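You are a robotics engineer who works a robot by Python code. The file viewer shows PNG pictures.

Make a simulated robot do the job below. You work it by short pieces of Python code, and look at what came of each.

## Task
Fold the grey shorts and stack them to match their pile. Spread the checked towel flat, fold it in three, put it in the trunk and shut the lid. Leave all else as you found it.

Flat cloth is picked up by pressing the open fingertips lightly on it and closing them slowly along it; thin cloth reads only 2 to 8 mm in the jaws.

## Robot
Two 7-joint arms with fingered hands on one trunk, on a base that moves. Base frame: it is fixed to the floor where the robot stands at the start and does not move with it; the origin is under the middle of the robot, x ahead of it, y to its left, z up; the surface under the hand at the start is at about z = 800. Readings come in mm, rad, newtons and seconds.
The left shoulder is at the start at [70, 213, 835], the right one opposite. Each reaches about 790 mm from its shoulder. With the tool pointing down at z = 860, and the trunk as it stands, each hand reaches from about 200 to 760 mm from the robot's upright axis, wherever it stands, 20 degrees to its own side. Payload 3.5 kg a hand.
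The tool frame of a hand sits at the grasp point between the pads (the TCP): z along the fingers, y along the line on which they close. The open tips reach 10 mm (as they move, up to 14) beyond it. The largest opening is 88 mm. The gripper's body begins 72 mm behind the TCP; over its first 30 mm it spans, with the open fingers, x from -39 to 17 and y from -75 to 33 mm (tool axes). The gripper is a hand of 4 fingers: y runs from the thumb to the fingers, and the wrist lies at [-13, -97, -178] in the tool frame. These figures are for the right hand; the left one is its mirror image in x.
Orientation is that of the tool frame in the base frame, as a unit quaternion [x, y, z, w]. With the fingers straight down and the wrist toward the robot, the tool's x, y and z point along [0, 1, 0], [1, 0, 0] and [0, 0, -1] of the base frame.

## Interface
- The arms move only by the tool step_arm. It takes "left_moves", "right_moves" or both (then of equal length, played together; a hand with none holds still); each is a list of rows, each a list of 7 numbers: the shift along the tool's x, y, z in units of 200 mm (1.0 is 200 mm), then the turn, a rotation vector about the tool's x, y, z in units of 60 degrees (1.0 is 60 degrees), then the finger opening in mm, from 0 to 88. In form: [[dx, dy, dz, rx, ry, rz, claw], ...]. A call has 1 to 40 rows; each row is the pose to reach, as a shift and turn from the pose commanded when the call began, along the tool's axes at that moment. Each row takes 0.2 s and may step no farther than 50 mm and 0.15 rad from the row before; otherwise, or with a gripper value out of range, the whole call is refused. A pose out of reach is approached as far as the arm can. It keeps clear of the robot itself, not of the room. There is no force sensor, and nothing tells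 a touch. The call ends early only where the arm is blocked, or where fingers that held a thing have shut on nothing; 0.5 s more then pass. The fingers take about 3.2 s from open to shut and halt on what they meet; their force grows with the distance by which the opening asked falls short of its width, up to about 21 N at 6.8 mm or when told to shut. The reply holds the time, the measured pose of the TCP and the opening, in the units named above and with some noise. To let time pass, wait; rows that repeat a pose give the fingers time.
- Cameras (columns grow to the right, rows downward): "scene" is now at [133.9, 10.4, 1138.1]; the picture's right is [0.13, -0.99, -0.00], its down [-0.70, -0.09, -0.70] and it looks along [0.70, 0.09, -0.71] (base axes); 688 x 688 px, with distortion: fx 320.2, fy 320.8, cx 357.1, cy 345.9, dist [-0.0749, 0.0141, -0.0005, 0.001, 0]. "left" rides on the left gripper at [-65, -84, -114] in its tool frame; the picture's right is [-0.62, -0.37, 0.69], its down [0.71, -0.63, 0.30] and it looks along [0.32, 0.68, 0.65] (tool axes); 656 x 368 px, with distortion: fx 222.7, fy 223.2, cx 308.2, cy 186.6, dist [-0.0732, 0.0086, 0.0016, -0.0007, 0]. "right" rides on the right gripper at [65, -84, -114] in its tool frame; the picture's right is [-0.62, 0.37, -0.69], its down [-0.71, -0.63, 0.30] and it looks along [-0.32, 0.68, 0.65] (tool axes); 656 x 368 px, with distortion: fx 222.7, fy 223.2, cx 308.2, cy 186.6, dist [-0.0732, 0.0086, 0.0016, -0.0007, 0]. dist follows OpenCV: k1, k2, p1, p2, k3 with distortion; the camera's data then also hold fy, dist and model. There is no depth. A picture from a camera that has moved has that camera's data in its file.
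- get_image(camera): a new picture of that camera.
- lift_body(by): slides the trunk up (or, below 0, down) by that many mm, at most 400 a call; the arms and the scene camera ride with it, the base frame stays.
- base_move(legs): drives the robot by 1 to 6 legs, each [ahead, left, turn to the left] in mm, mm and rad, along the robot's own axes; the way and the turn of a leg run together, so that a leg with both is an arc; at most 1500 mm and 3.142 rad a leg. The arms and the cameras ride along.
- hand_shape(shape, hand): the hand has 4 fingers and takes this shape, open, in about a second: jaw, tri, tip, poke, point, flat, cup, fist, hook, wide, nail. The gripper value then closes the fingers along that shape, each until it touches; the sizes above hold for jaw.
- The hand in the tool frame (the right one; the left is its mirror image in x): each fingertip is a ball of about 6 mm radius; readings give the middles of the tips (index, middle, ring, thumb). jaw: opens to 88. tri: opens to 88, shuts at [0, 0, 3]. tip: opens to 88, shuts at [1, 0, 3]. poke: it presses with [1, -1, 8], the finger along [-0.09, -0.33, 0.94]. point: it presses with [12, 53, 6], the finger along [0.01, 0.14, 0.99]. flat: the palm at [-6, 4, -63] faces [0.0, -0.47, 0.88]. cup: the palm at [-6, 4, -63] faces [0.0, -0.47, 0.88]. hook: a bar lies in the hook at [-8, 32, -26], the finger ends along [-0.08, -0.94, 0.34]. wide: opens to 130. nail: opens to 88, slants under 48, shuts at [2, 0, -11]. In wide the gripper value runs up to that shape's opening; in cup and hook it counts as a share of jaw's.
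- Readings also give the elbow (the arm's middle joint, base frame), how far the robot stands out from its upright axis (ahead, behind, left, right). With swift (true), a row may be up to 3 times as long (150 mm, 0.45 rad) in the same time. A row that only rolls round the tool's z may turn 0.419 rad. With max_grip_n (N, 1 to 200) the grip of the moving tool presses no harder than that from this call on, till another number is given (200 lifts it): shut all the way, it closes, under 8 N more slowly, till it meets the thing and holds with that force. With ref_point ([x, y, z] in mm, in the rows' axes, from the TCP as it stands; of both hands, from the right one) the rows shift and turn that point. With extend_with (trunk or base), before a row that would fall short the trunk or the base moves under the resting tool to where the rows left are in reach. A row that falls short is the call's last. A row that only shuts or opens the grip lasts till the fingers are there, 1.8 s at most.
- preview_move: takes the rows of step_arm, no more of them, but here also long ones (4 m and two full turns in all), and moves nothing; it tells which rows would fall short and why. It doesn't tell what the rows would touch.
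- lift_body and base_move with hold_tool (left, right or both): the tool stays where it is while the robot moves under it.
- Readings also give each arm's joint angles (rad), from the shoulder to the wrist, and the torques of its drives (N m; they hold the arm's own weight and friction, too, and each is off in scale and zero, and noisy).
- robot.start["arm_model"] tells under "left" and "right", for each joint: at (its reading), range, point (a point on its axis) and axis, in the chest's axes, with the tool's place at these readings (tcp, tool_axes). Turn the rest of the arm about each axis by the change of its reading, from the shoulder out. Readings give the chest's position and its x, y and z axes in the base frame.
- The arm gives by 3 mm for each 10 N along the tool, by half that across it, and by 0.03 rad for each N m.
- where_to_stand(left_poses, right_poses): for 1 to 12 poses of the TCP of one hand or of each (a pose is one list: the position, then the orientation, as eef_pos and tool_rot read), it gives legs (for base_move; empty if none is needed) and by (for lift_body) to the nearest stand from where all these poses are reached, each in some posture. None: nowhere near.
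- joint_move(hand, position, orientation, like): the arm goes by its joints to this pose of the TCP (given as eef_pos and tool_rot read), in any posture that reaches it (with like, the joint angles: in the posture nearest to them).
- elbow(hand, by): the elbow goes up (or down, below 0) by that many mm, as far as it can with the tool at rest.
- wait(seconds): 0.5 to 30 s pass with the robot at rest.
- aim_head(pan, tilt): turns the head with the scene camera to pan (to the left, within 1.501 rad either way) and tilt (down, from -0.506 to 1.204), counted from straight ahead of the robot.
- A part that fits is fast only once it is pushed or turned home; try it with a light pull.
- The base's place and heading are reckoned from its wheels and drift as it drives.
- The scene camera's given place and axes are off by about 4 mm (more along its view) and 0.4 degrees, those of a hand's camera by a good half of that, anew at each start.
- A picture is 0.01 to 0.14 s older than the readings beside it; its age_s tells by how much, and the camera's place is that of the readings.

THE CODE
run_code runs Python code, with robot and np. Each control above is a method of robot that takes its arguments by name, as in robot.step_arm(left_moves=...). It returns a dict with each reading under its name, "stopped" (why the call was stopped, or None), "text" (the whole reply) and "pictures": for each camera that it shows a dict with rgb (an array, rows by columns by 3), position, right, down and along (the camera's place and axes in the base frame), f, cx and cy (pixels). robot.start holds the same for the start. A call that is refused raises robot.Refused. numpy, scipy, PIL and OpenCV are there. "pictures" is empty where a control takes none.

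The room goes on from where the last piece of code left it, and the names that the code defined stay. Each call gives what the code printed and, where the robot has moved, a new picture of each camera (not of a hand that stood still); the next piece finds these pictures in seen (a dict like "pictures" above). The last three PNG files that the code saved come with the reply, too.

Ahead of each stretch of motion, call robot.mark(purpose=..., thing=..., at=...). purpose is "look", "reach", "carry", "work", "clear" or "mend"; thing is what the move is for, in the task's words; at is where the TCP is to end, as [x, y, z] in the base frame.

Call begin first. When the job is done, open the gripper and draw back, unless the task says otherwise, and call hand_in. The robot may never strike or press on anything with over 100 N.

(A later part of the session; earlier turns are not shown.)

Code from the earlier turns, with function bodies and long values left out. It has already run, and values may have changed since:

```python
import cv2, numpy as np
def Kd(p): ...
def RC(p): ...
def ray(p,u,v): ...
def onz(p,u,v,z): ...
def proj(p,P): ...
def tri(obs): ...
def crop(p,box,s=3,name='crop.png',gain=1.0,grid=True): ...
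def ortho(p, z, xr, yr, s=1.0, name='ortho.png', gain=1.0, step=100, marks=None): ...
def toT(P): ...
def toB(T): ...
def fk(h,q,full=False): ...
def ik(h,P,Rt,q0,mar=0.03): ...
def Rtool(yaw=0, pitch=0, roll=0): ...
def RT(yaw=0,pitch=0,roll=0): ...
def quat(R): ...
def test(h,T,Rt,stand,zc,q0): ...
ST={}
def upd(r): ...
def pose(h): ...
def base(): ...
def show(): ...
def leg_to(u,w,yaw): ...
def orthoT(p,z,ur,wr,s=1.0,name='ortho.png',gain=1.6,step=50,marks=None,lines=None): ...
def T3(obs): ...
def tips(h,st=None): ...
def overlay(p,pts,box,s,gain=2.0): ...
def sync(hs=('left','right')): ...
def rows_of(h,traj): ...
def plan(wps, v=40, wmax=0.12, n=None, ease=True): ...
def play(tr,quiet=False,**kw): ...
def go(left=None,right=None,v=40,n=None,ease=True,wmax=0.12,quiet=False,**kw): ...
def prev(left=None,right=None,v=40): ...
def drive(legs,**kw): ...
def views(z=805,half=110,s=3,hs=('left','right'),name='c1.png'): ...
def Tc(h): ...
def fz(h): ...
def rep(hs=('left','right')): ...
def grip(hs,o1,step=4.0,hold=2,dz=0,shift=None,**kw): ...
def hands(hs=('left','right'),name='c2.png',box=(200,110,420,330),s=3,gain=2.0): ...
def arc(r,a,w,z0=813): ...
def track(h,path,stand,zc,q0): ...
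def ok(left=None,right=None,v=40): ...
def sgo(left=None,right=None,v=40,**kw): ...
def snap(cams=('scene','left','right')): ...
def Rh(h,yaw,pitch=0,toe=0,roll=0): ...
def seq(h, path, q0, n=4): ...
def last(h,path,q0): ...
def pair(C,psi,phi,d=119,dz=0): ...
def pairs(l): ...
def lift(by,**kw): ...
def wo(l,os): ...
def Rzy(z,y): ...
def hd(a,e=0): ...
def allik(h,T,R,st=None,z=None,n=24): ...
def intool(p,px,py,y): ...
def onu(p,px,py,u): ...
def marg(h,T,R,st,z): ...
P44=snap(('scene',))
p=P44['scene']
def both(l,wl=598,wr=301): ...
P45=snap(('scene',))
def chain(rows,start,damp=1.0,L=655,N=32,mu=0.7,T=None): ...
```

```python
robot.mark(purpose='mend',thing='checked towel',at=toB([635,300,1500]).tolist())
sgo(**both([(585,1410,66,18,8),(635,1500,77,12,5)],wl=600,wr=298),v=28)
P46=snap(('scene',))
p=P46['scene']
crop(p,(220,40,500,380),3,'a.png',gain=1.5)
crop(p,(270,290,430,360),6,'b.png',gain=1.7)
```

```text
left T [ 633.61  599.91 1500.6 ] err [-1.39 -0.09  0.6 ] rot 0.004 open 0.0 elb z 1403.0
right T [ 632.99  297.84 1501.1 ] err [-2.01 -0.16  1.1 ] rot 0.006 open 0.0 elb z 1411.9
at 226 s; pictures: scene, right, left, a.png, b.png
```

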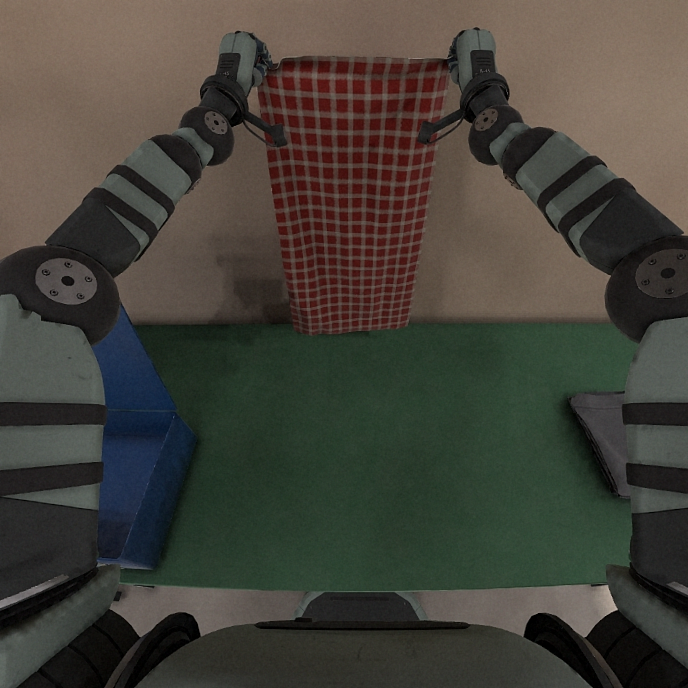

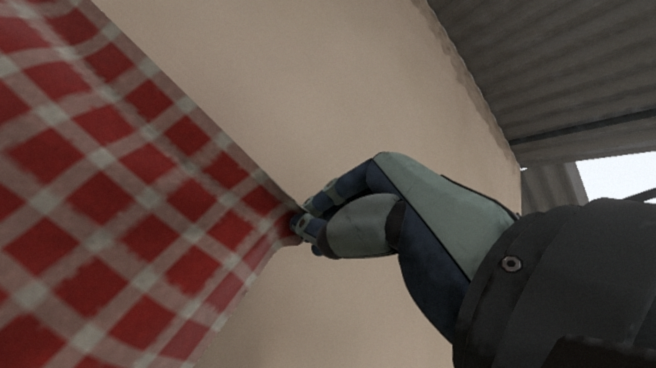

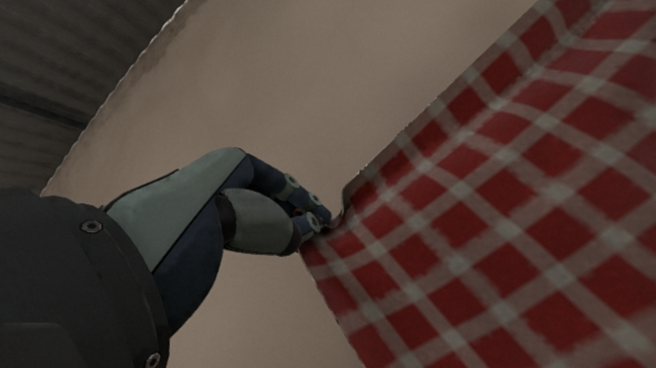

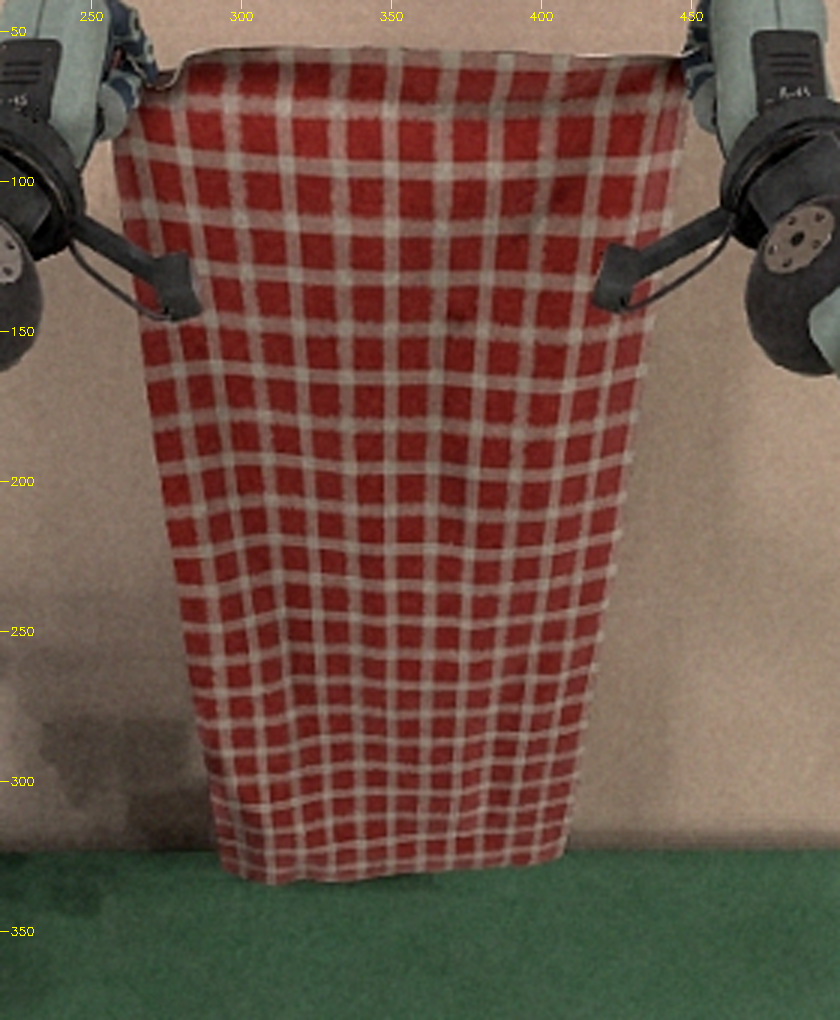

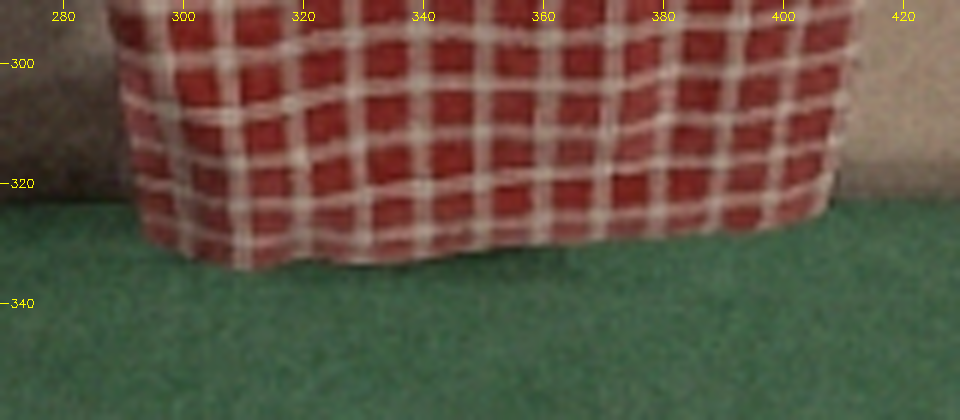

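```python
print([onu(p,*q,635).round() for q in[(407,325),(360,330),(310,334),(294,329)]])
rows=[(607,1490),(566,1466),(532,1432),(505,1392),(480,1351),(456,1310),(432,1269),(410,1232),(396,1208),(390,1198)]
print([chain(np.array(rows,float),(635,1500),d,L=650) for d in(1,3)])
pit=np.interp(np.arange(1,11),[0,1,5,10],[77,75,56,38]);tl=np.interp(np.arange(1,11),[0,10],[12,26]);tr_=np.interp(np.arange(1,11),[0,10],[5,14])
tr={'left':[(toB([u,600,z]),Rh('left',0,a,b),0.) for (u,z),a,b in zip(rows,pit,tl)],'right':[(toB([u,298,z]),Rh('right',0,a,b),0.) for (u,z),a,b in zip(rows,pit,tr_)]}
r=robot.preview_move(**{h+'_moves':rows_of(h,t) for h,t in tr.items()});print(r['text'])
assert 'every row is in reach' in r['text']
robot.mark(purpose='work',thing='checked towel',at=toB([390,298,1198]).tolist())
play(tr)
P47=snap(('scene',))
crop(P47['scene'],(220,200,500,480),3,'a.png',gain=1.5)
orthoT(P47['scene'],801,(300,740),(200,720),1.8,'b.png')
```

```text
[array([635., 301., 889.]), array([635., 442., 867.]), array([635., 596., 849.]), array([635., 642., 871.])]
[((0.59, 613, 'incl', 11, 'v', -302), array([592., 801.])), ((0.6, 621, 'incl', 9, 'v', -188), array([615., 801.]))]
every row is in reach
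left fingertips at the last pose, as now bent (base frame): [[944.0, 266.0, 1200.0], [956.0, 275.0, 1201.0], [961.0, 289.0, 1198.0], [947.0, 274.0, 1202.0]]
right fingertips at the last pose, as now bent (base frame): [[843.0, -7.0, 1202.0], [834.0, -18.0, 1199.0], [830.0, -31.0, 1199.0], [835.0, -6.0, 1202.0]]
left T [ 388.38  601.06 1199.2 ] err [-1.62  1.06  1.2 ] rot 0.006 open 0.0 elb z 1433.9
right T [ 389.09  297.26 1199.1 ] err [-0.91 -0.74  1.1 ] rot 0.005 open 0.0 elb z 1429.0
at 231 s; pictures: scene, right, left, a.png, b.png
```

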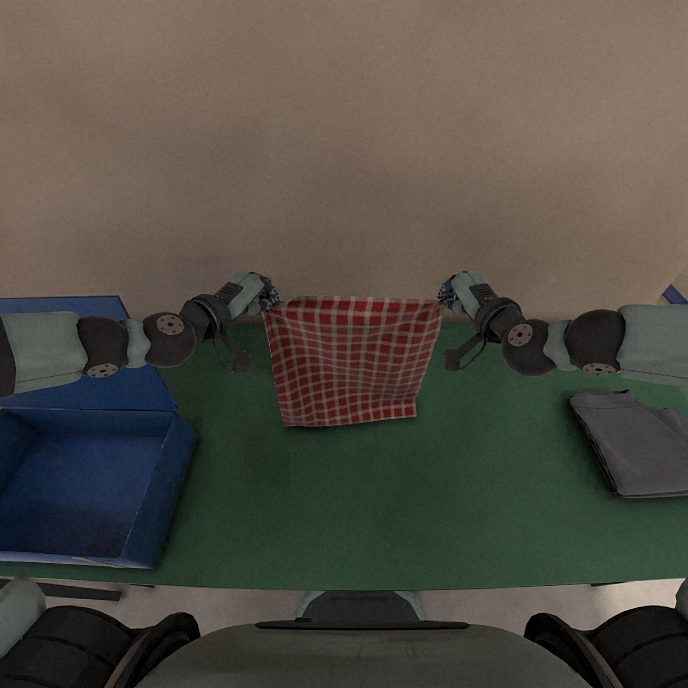

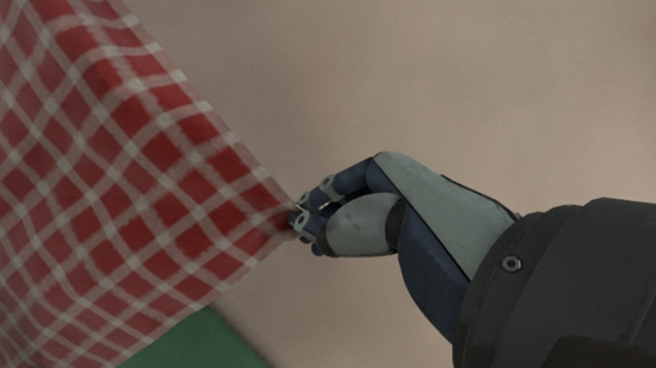

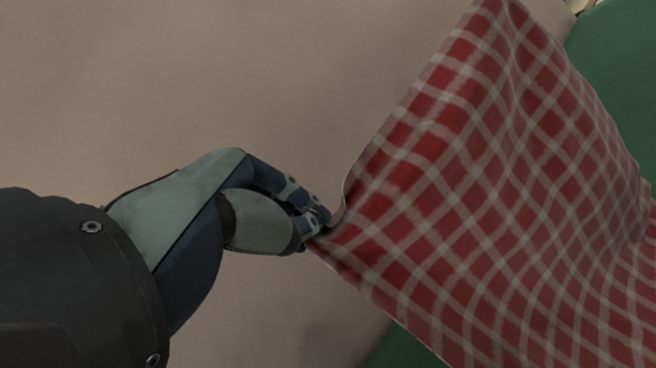

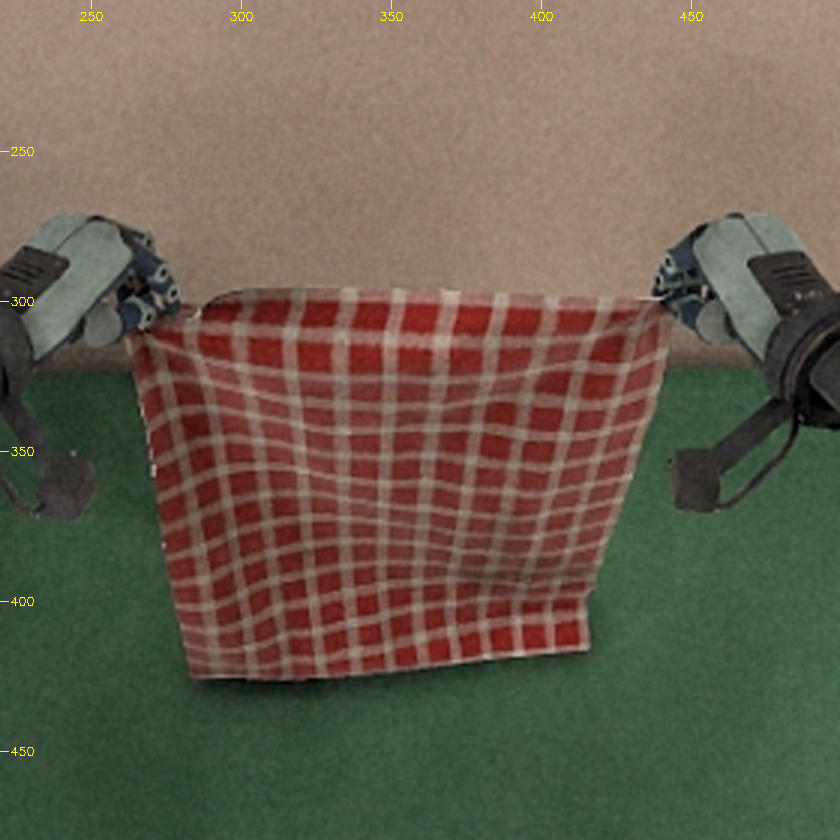

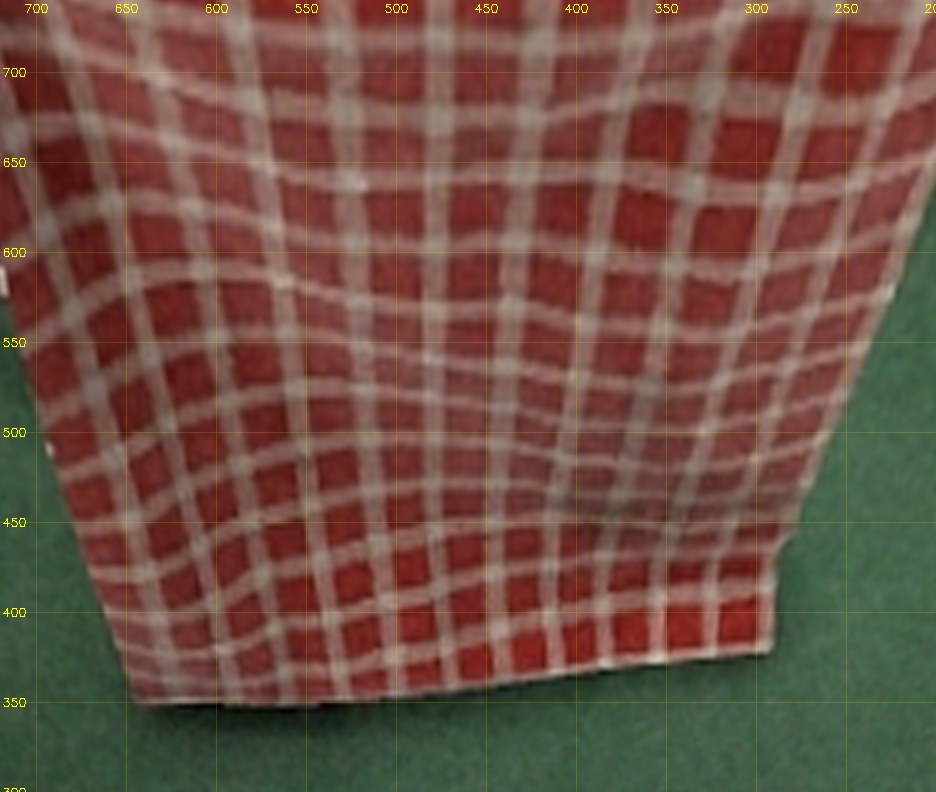

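```python
crop(P47['scene'],(340,285,450,435),7,'a.png',gain=1.9)
crop(P47['scene'],(255,285,365,435),7,'b.png',gain=1.9)
Q=snap(('left','right'))
crop(Q['left'],(330,0,656,368),3,'c.png',gain=1.6)
```

```text
at 232 s; pictures: a.png, b.png, c.png
```

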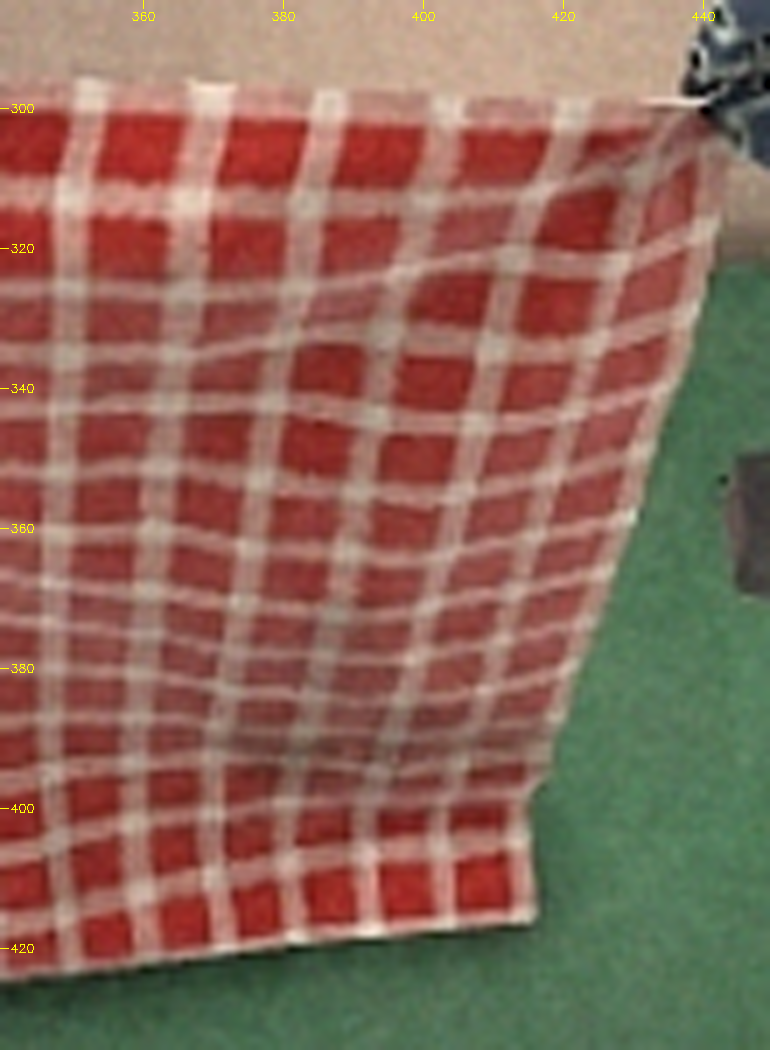

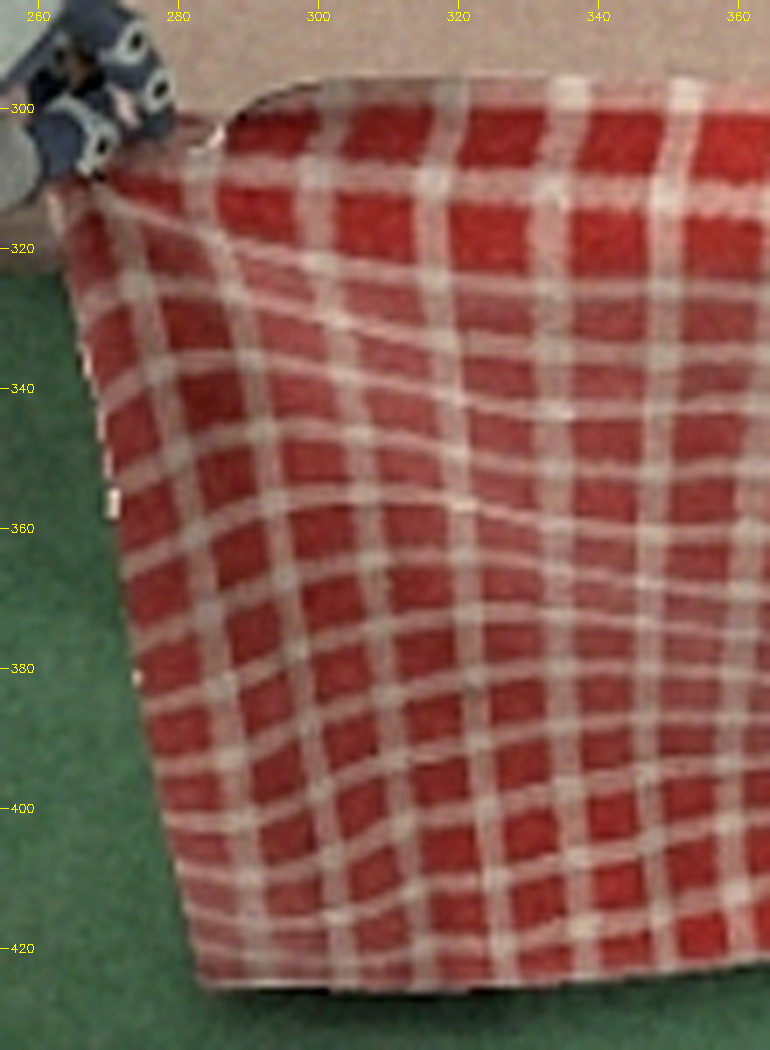

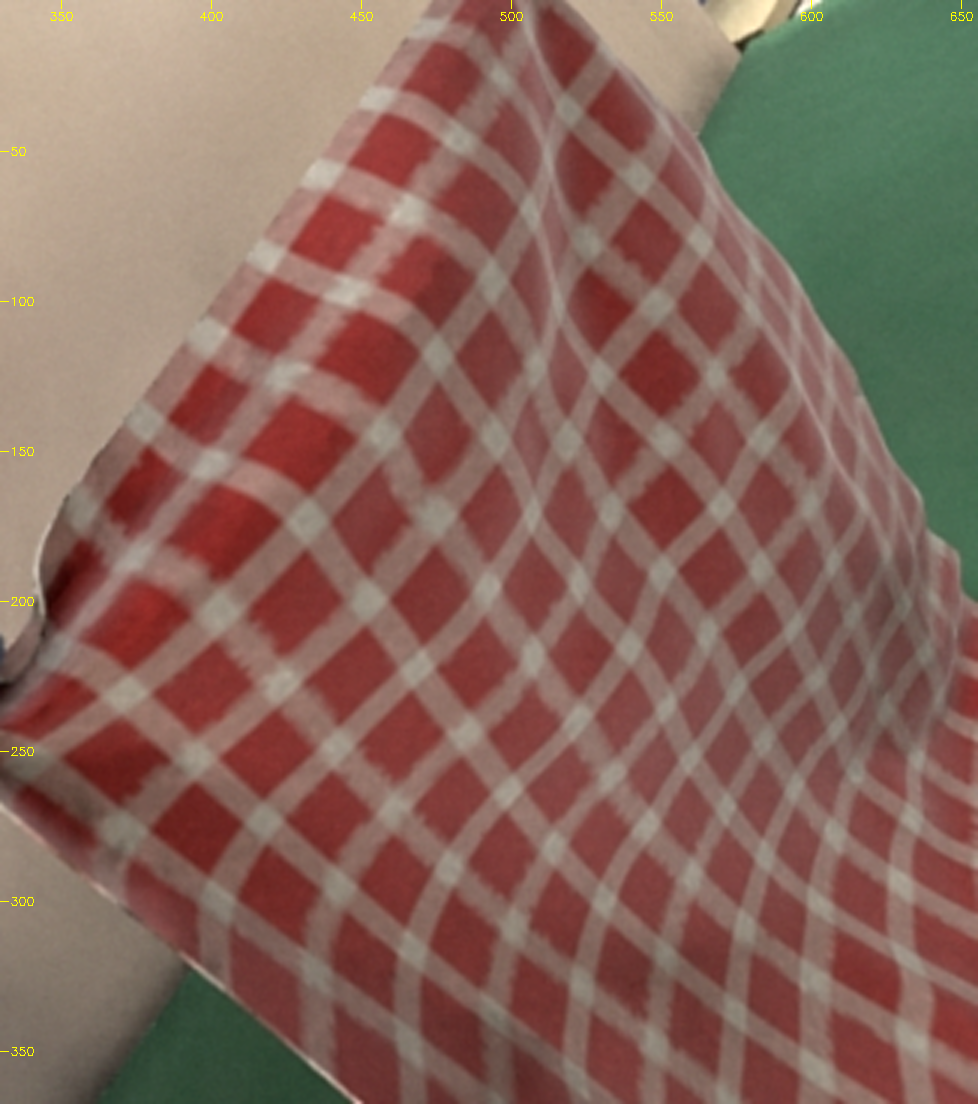

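```python
robot.mark(purpose='mend',thing='checked towel',at=toB([648,298,1468]).tolist())
sgo(**both([(500,1370,58,20,10),(575,1480,72,14,6),(625,1495,76,12,5),(648,1468,74,11,4)],wl=601,wr=297),v=26)
P48=snap(('scene',));P48b=snap(('scene',))
p=P48['scene']
crop(p,(270,280,430,360),6,'a.png',gain=1.7)
crop(P48b['scene'],(270,280,430,360),6,'b.png',gain=1.7)
```

```text
left T [ 648.81  601.16 1469.3 ] err [0.81 0.16 1.3 ] rot 0.002 open 0.0 elb z 1385.0
right T [ 648.83  297.19 1469.3 ] err [0.83 0.19 1.3 ] rot 0.003 open 0.0 elb z 1394.0
at 236 s; pictures: scene, right, left, a.png, b.png
```

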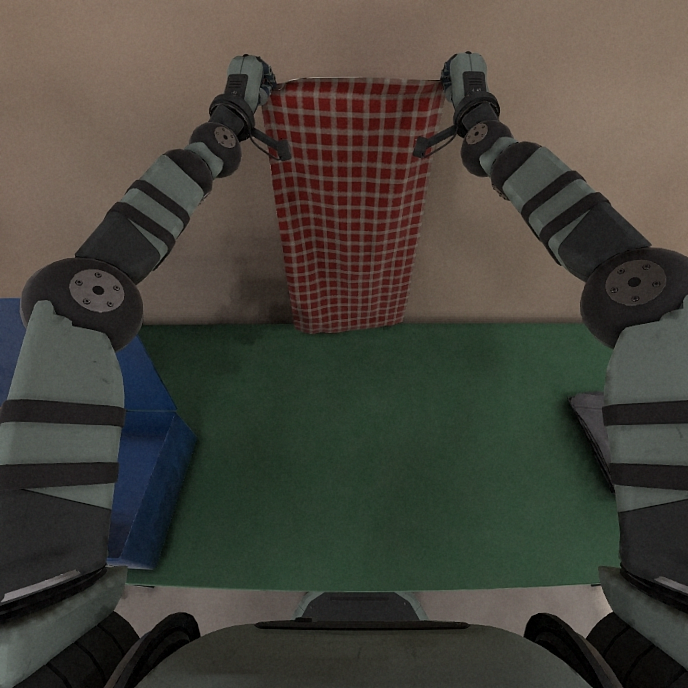

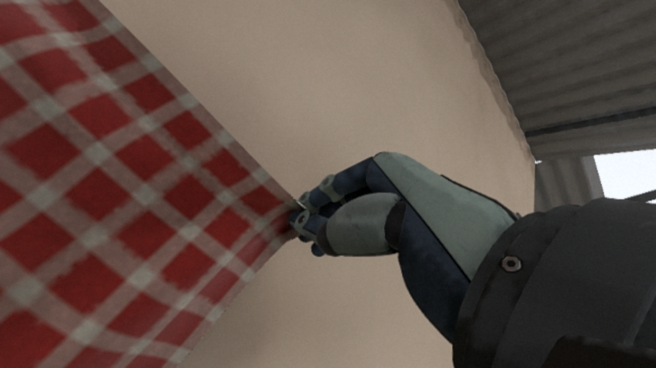

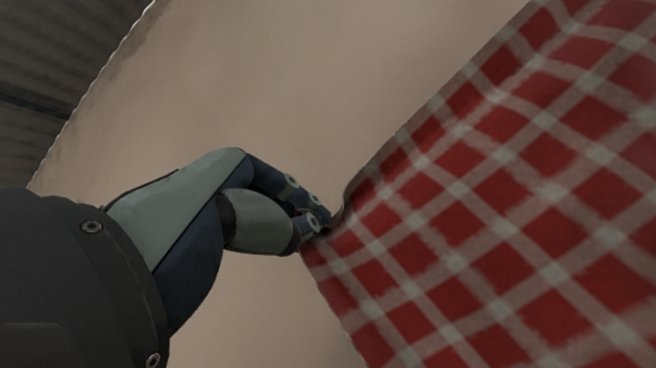

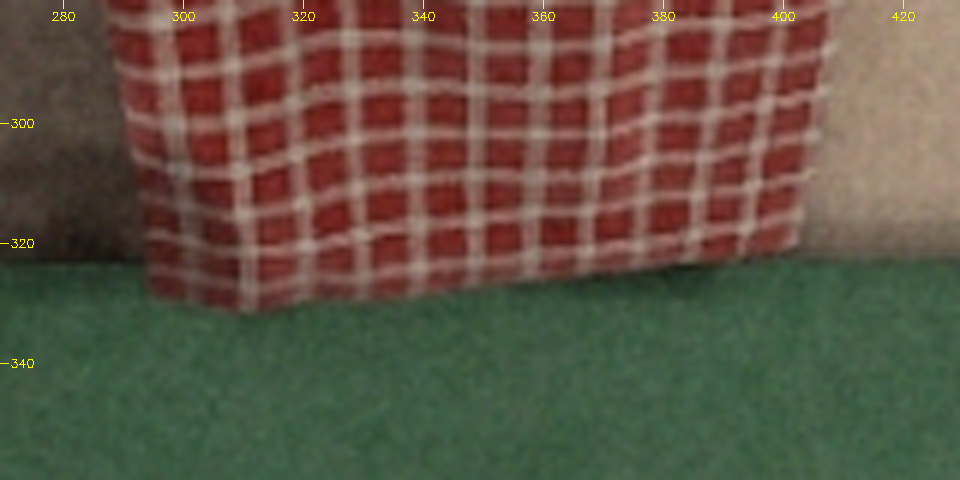

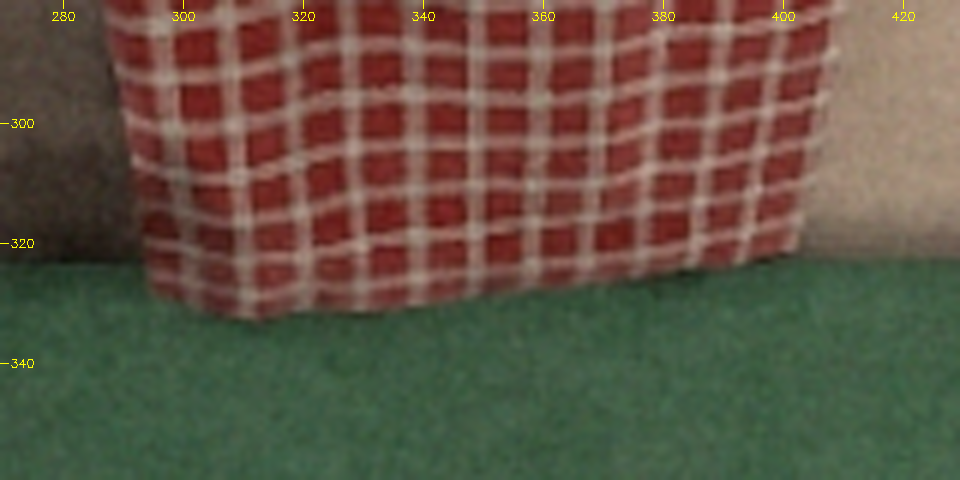

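```python
def hemy(p,xs=(312,340,370,398)):
    im=p['rgb'].astype(float);out=[]
    for x in xs:
        c=im[300:380,x-1:x+2].mean(1);red=(c[:,0]-c[:,1])>0
        out.append(300+np.where(red)[0].max())
    return out
for i in range(10):
    q=snap(('scene',));print(ST['t'],hemy(q['scene']))
crop(q['scene'],(270,280,430,360),6,'a.png',gain=1.7)
print([toT(onz(q['scene'],x,y,836)).round() for x,y in zip((312,340,370,398),hemy(q['scene']))])
```

```text
236.2 [np.int64(340), np.int64(338), np.int64(335), np.int64(333)]
236.2 [np.int64(340), np.int64(338), np.int64(335), np.int64(333)]
236.2 [np.int64(340), np.int64(338), np.int64(335), np.int64(333)]
236.2 [np.int64(340), np.int64(338), np.int64(335), np.int64(333)]
236.2 [np.int64(340), np.int64(338), np.int64(335), np.int64(333)]
236.2 [np.int64(340), np.int64(338), np.int64(335), np.int64(333)]
236.2 [np.int64(340), np.int64(338), np.int64(335), np.int64(333)]
236.2 [np.int64(340), np.int64(338), np.int64(335), np.int64(333)]
236.2 [np.int64(340), np.int64(338), np.int64(335), np.int64(333)]
236.2 [np.int64(340), np.int64(338), np.int64(335), np.int64(333)]
[array([622., 590., 836.]), array([630., 503., 836.]), array([643., 410., 836.]), array([652., 322., 836.])]
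at 239 s; pictures: a.png
```

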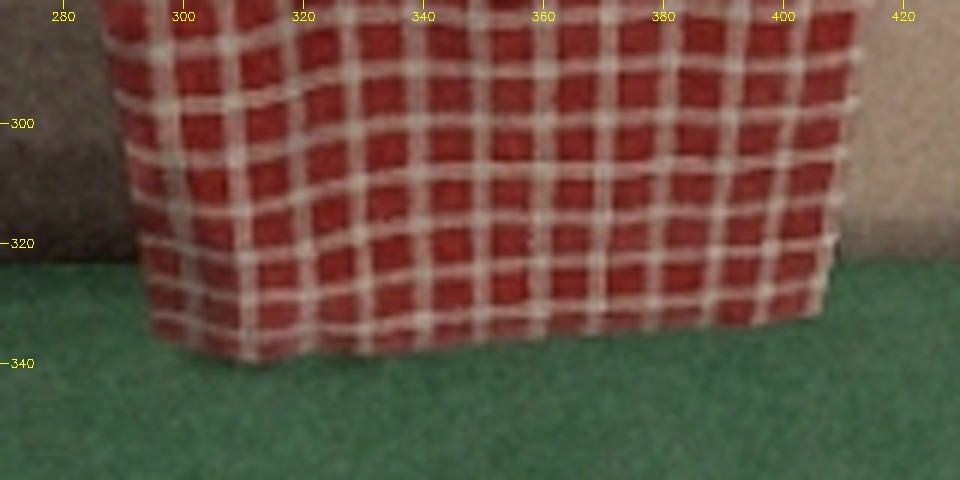

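```python
robot.mark(purpose='work',thing='checked towel',at=toB([545,297,1365]).tolist())
sgo(**both([(630,1443,71,13,5),(592,1410,65,17,8),(545,1365,59,20,10)],wl=601,wr=297),v=16)
P49=snap(('scene',))
crop(P49['scene'],(260,290,440,390),5,'a.png',gain=1.7)
orthoT(P49['scene'],801,(450,740),(200,720),1.8,'b.png')
```

```text
left T [ 543.26  601.24 1366.2 ] err [-1.74  0.24  1.2 ] rot 0.004 open 0.0 elb z 1440.1
right T [ 544.   296.8 1366.7] err [-1.  -0.2  1.7] rot 0.003 open 0.0 elb z 1441.9
at 241 s; pictures: scene, right, left, a.png, b.png
```

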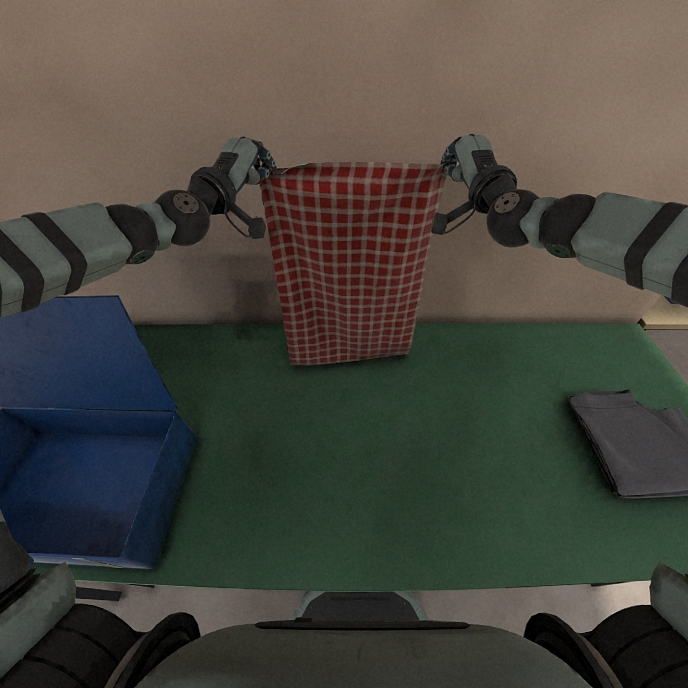

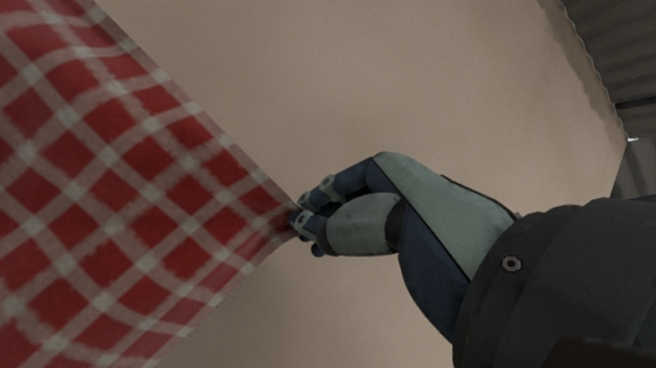

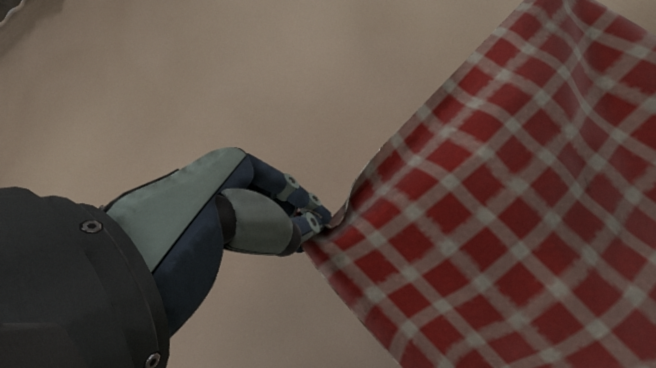

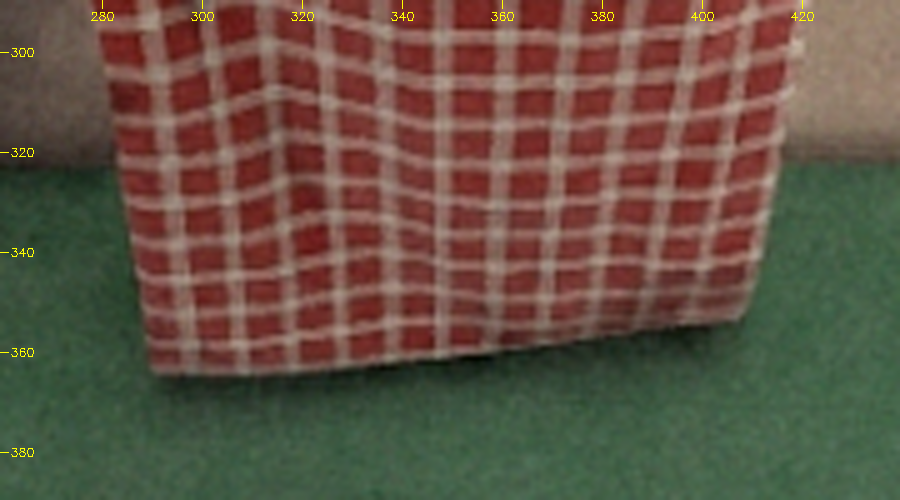

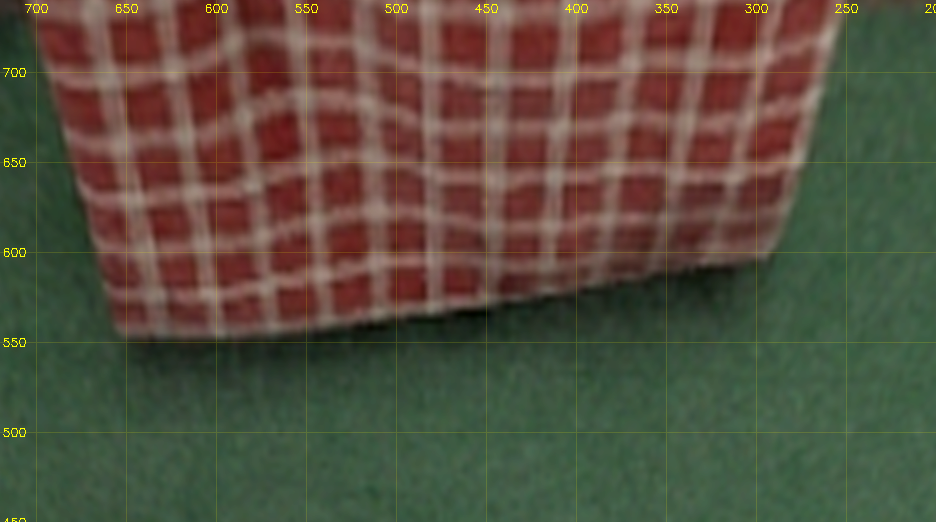

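```python
robot.mark(purpose='work',thing='checked towel',at=toB([290,297,1180]).tolist())
sgo(**both([(470,1275,48,24,12),(400,1180,34,26,14)],wl=602,wr=298),v=24)
drive([leg_to(-290,449,0)])
P50=snap(('scene',))
orthoT(P50['scene'],801,(150,740),(200,720),1.5,'b.png')
```

```text
left T [ 398.64  602.3  1181.5 ] err [-1.36  0.3   1.5 ] rot 0.004 open 0.0 elb z 1440.0
right T [ 398.47  297.72 1180.9 ] err [-1.53 -0.28  0.9 ] rot 0.005 open 0.0 elb z 1431.1
t 245.8 base T [-286.67  449.23] yaw -0.1 chest z 1269.9
  left [ 290.35  602.81 1181.3 ] open 0.0 elbow [ -57.71  847.74 1439.  ] q [ 2.51  0.71  0.35  2.08 -0.15  0.41 -0.98]
  right [ 290.53  297.61 1181.  ] open 0.0 elbow [ -47.49   53.51 1431.  ] q [ 2.44  0.72  0.59  2.15  0.21  0.67 -0.75]
at 246 s; pictures: scene, right, left, b.png
```

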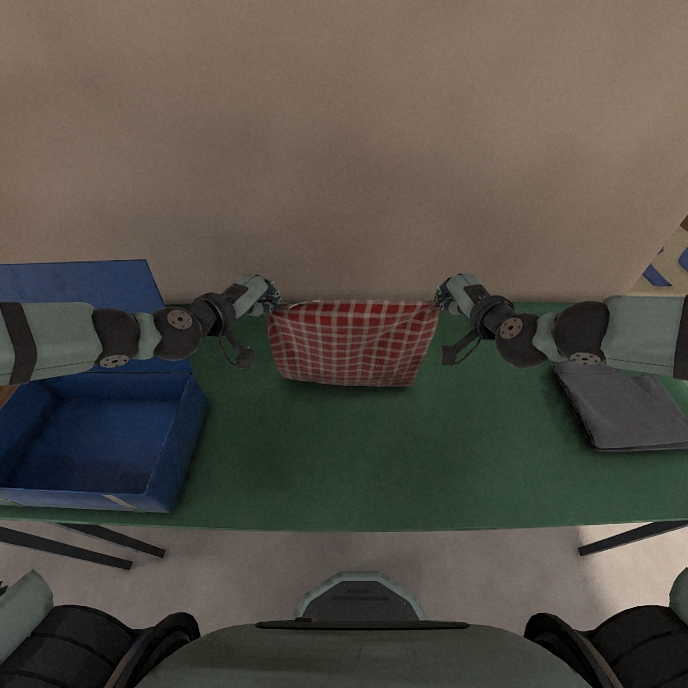

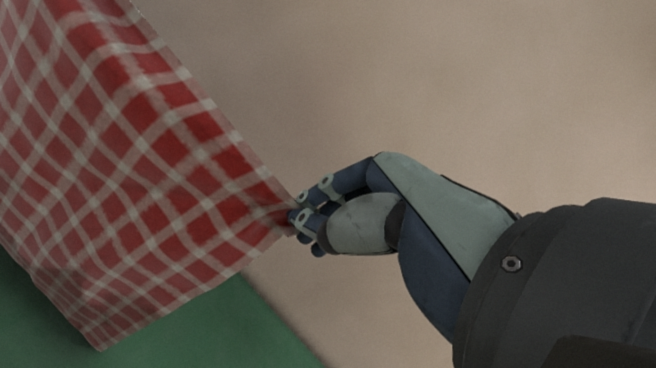

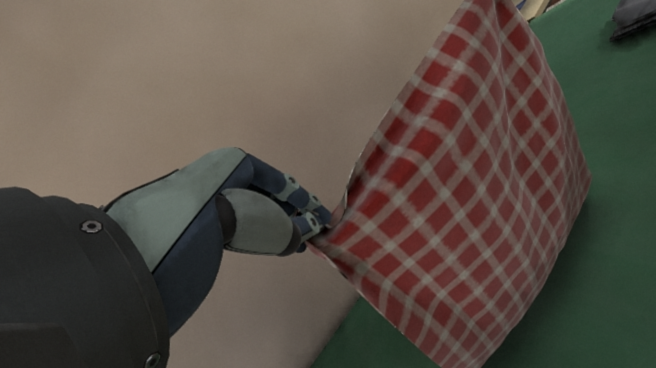

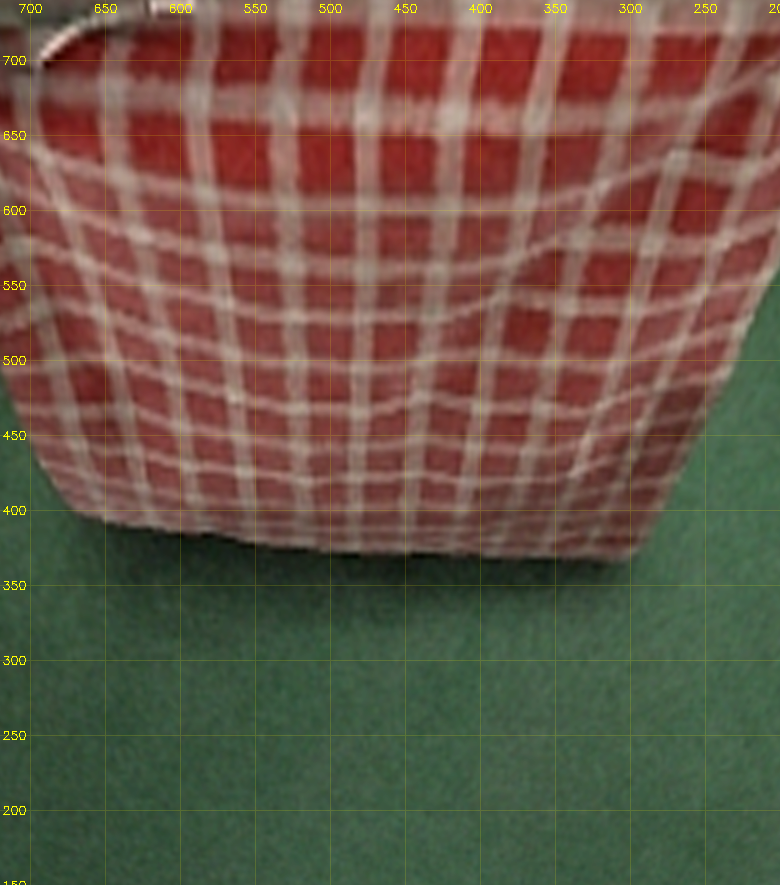

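```python
robot.mark(purpose='work',thing='checked towel',at=toB([105,298,915]).tolist())
sgo(**both([(225,1040,28,26,16),(105,915,26,26,18)],wl=603,wr=299),v=24)
P51=snap(('scene',))
show()
orthoT(P51['scene'],801,(0,740),(200,720),1.4,'b.png')
```

```text
left T [104.37 602.76 914.7 ] err [-0.63 -0.24 -0.3 ] rot 0.005 open 0.0 elb z 1205.0
right T [104.24 299.16 914.5 ] err [-0.76  0.16 -0.5 ] rot 0.006 open 0.0 elb z 1164.1
t 250.2 base T [-286.41  449.12] yaw -0.2 chest z 1270.0
  left [104.37 602.76 914.7 ] open 0.0 elbow [ -17.1   872.63 1205.  ] q [ 1.38  0.82  0.33  2.25 -1.25  0.64 -2.24]
  right [104.24 299.16 914.5 ] open 0.0 elbow [ -35.42   25.8  1164.1 ] q [ 1.15  0.85  0.59  2.28 -1.37  0.76 -2.44]
at 250 s; pictures: scene, right, left, b.png
```

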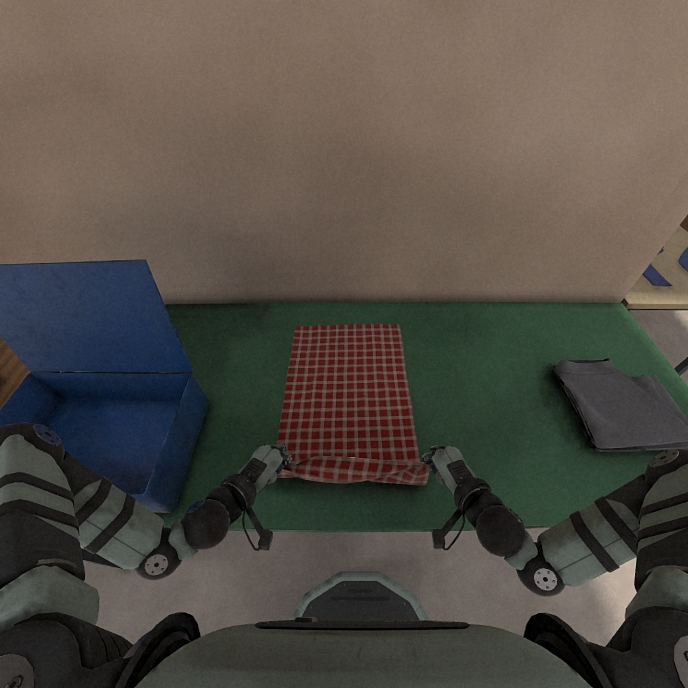

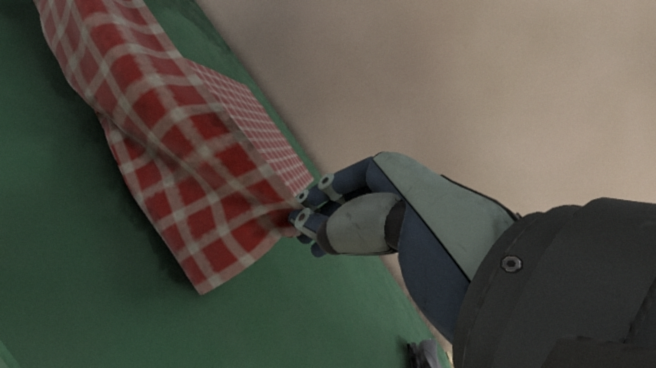

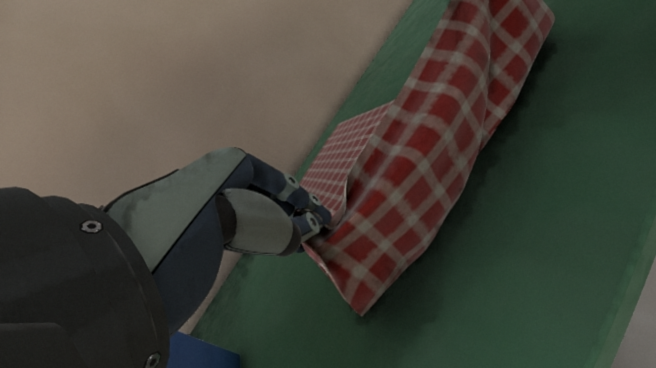

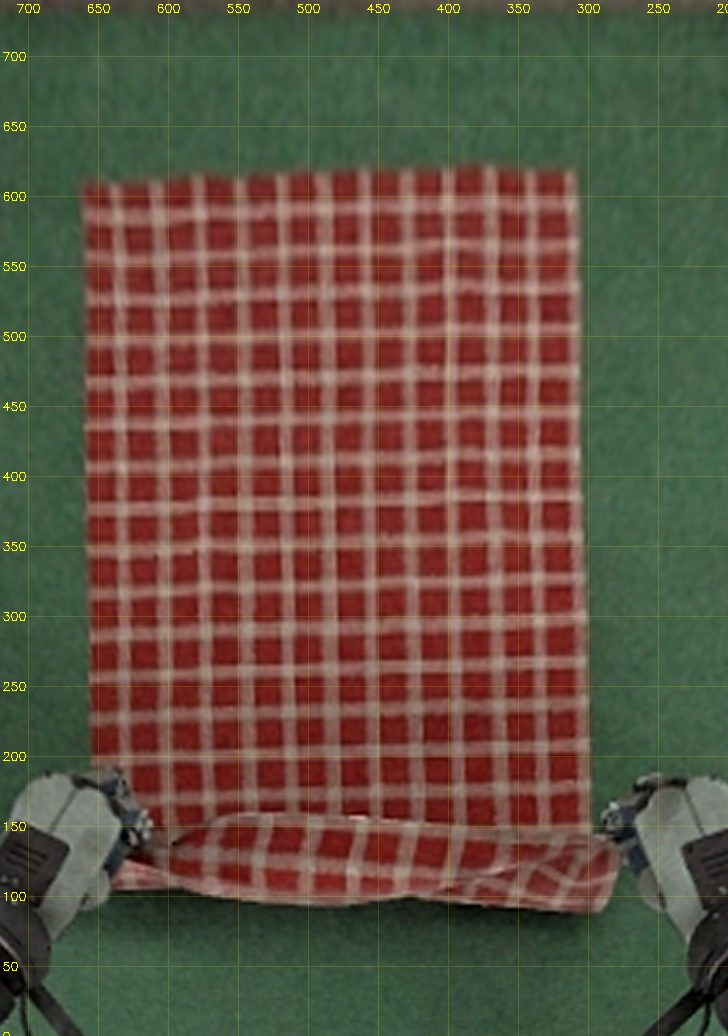

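```python
robot.mark(purpose='work',thing='checked towel',at=toB([-3,308,818]).tolist())
sgo(**both([(45,858,28,26,20),(-3,818,30,26,20)],wl=612,wr=308),v=20)
P52=snap()
show()
orthoT(P52['scene'],801,(-100,400),(200,720),1.8,'b.png')
```

```text
left T [ -3.88 610.81 817.6 ] err [-0.88 -1.19 -0.4 ] rot 0.004 open 0.0 elb z 1089.0
right T [ -3.98 308.51 817.6 ] err [-0.98  0.51 -0.4 ] rot 0.003 open 0.0 elb z 1061.9
t 252.8 base T [-286.41  449.12] yaw -0.2 chest z 1270.2
  left [ -3.88 610.81 817.6 ] open 0.0 elbow [-138.9   884.81 1089.  ] q [ 0.49  0.93  0.88  1.97 -1.34  0.23 -2.52]
  right [ -3.98 308.51 817.6 ] open 0.0 elbow [-161.97   33.11 1061.9 ] q [ 0.31  0.85  1.08  1.98 -1.38  0.29 -2.64]
at 253 s; pictures: scene, right, left, b.png
```

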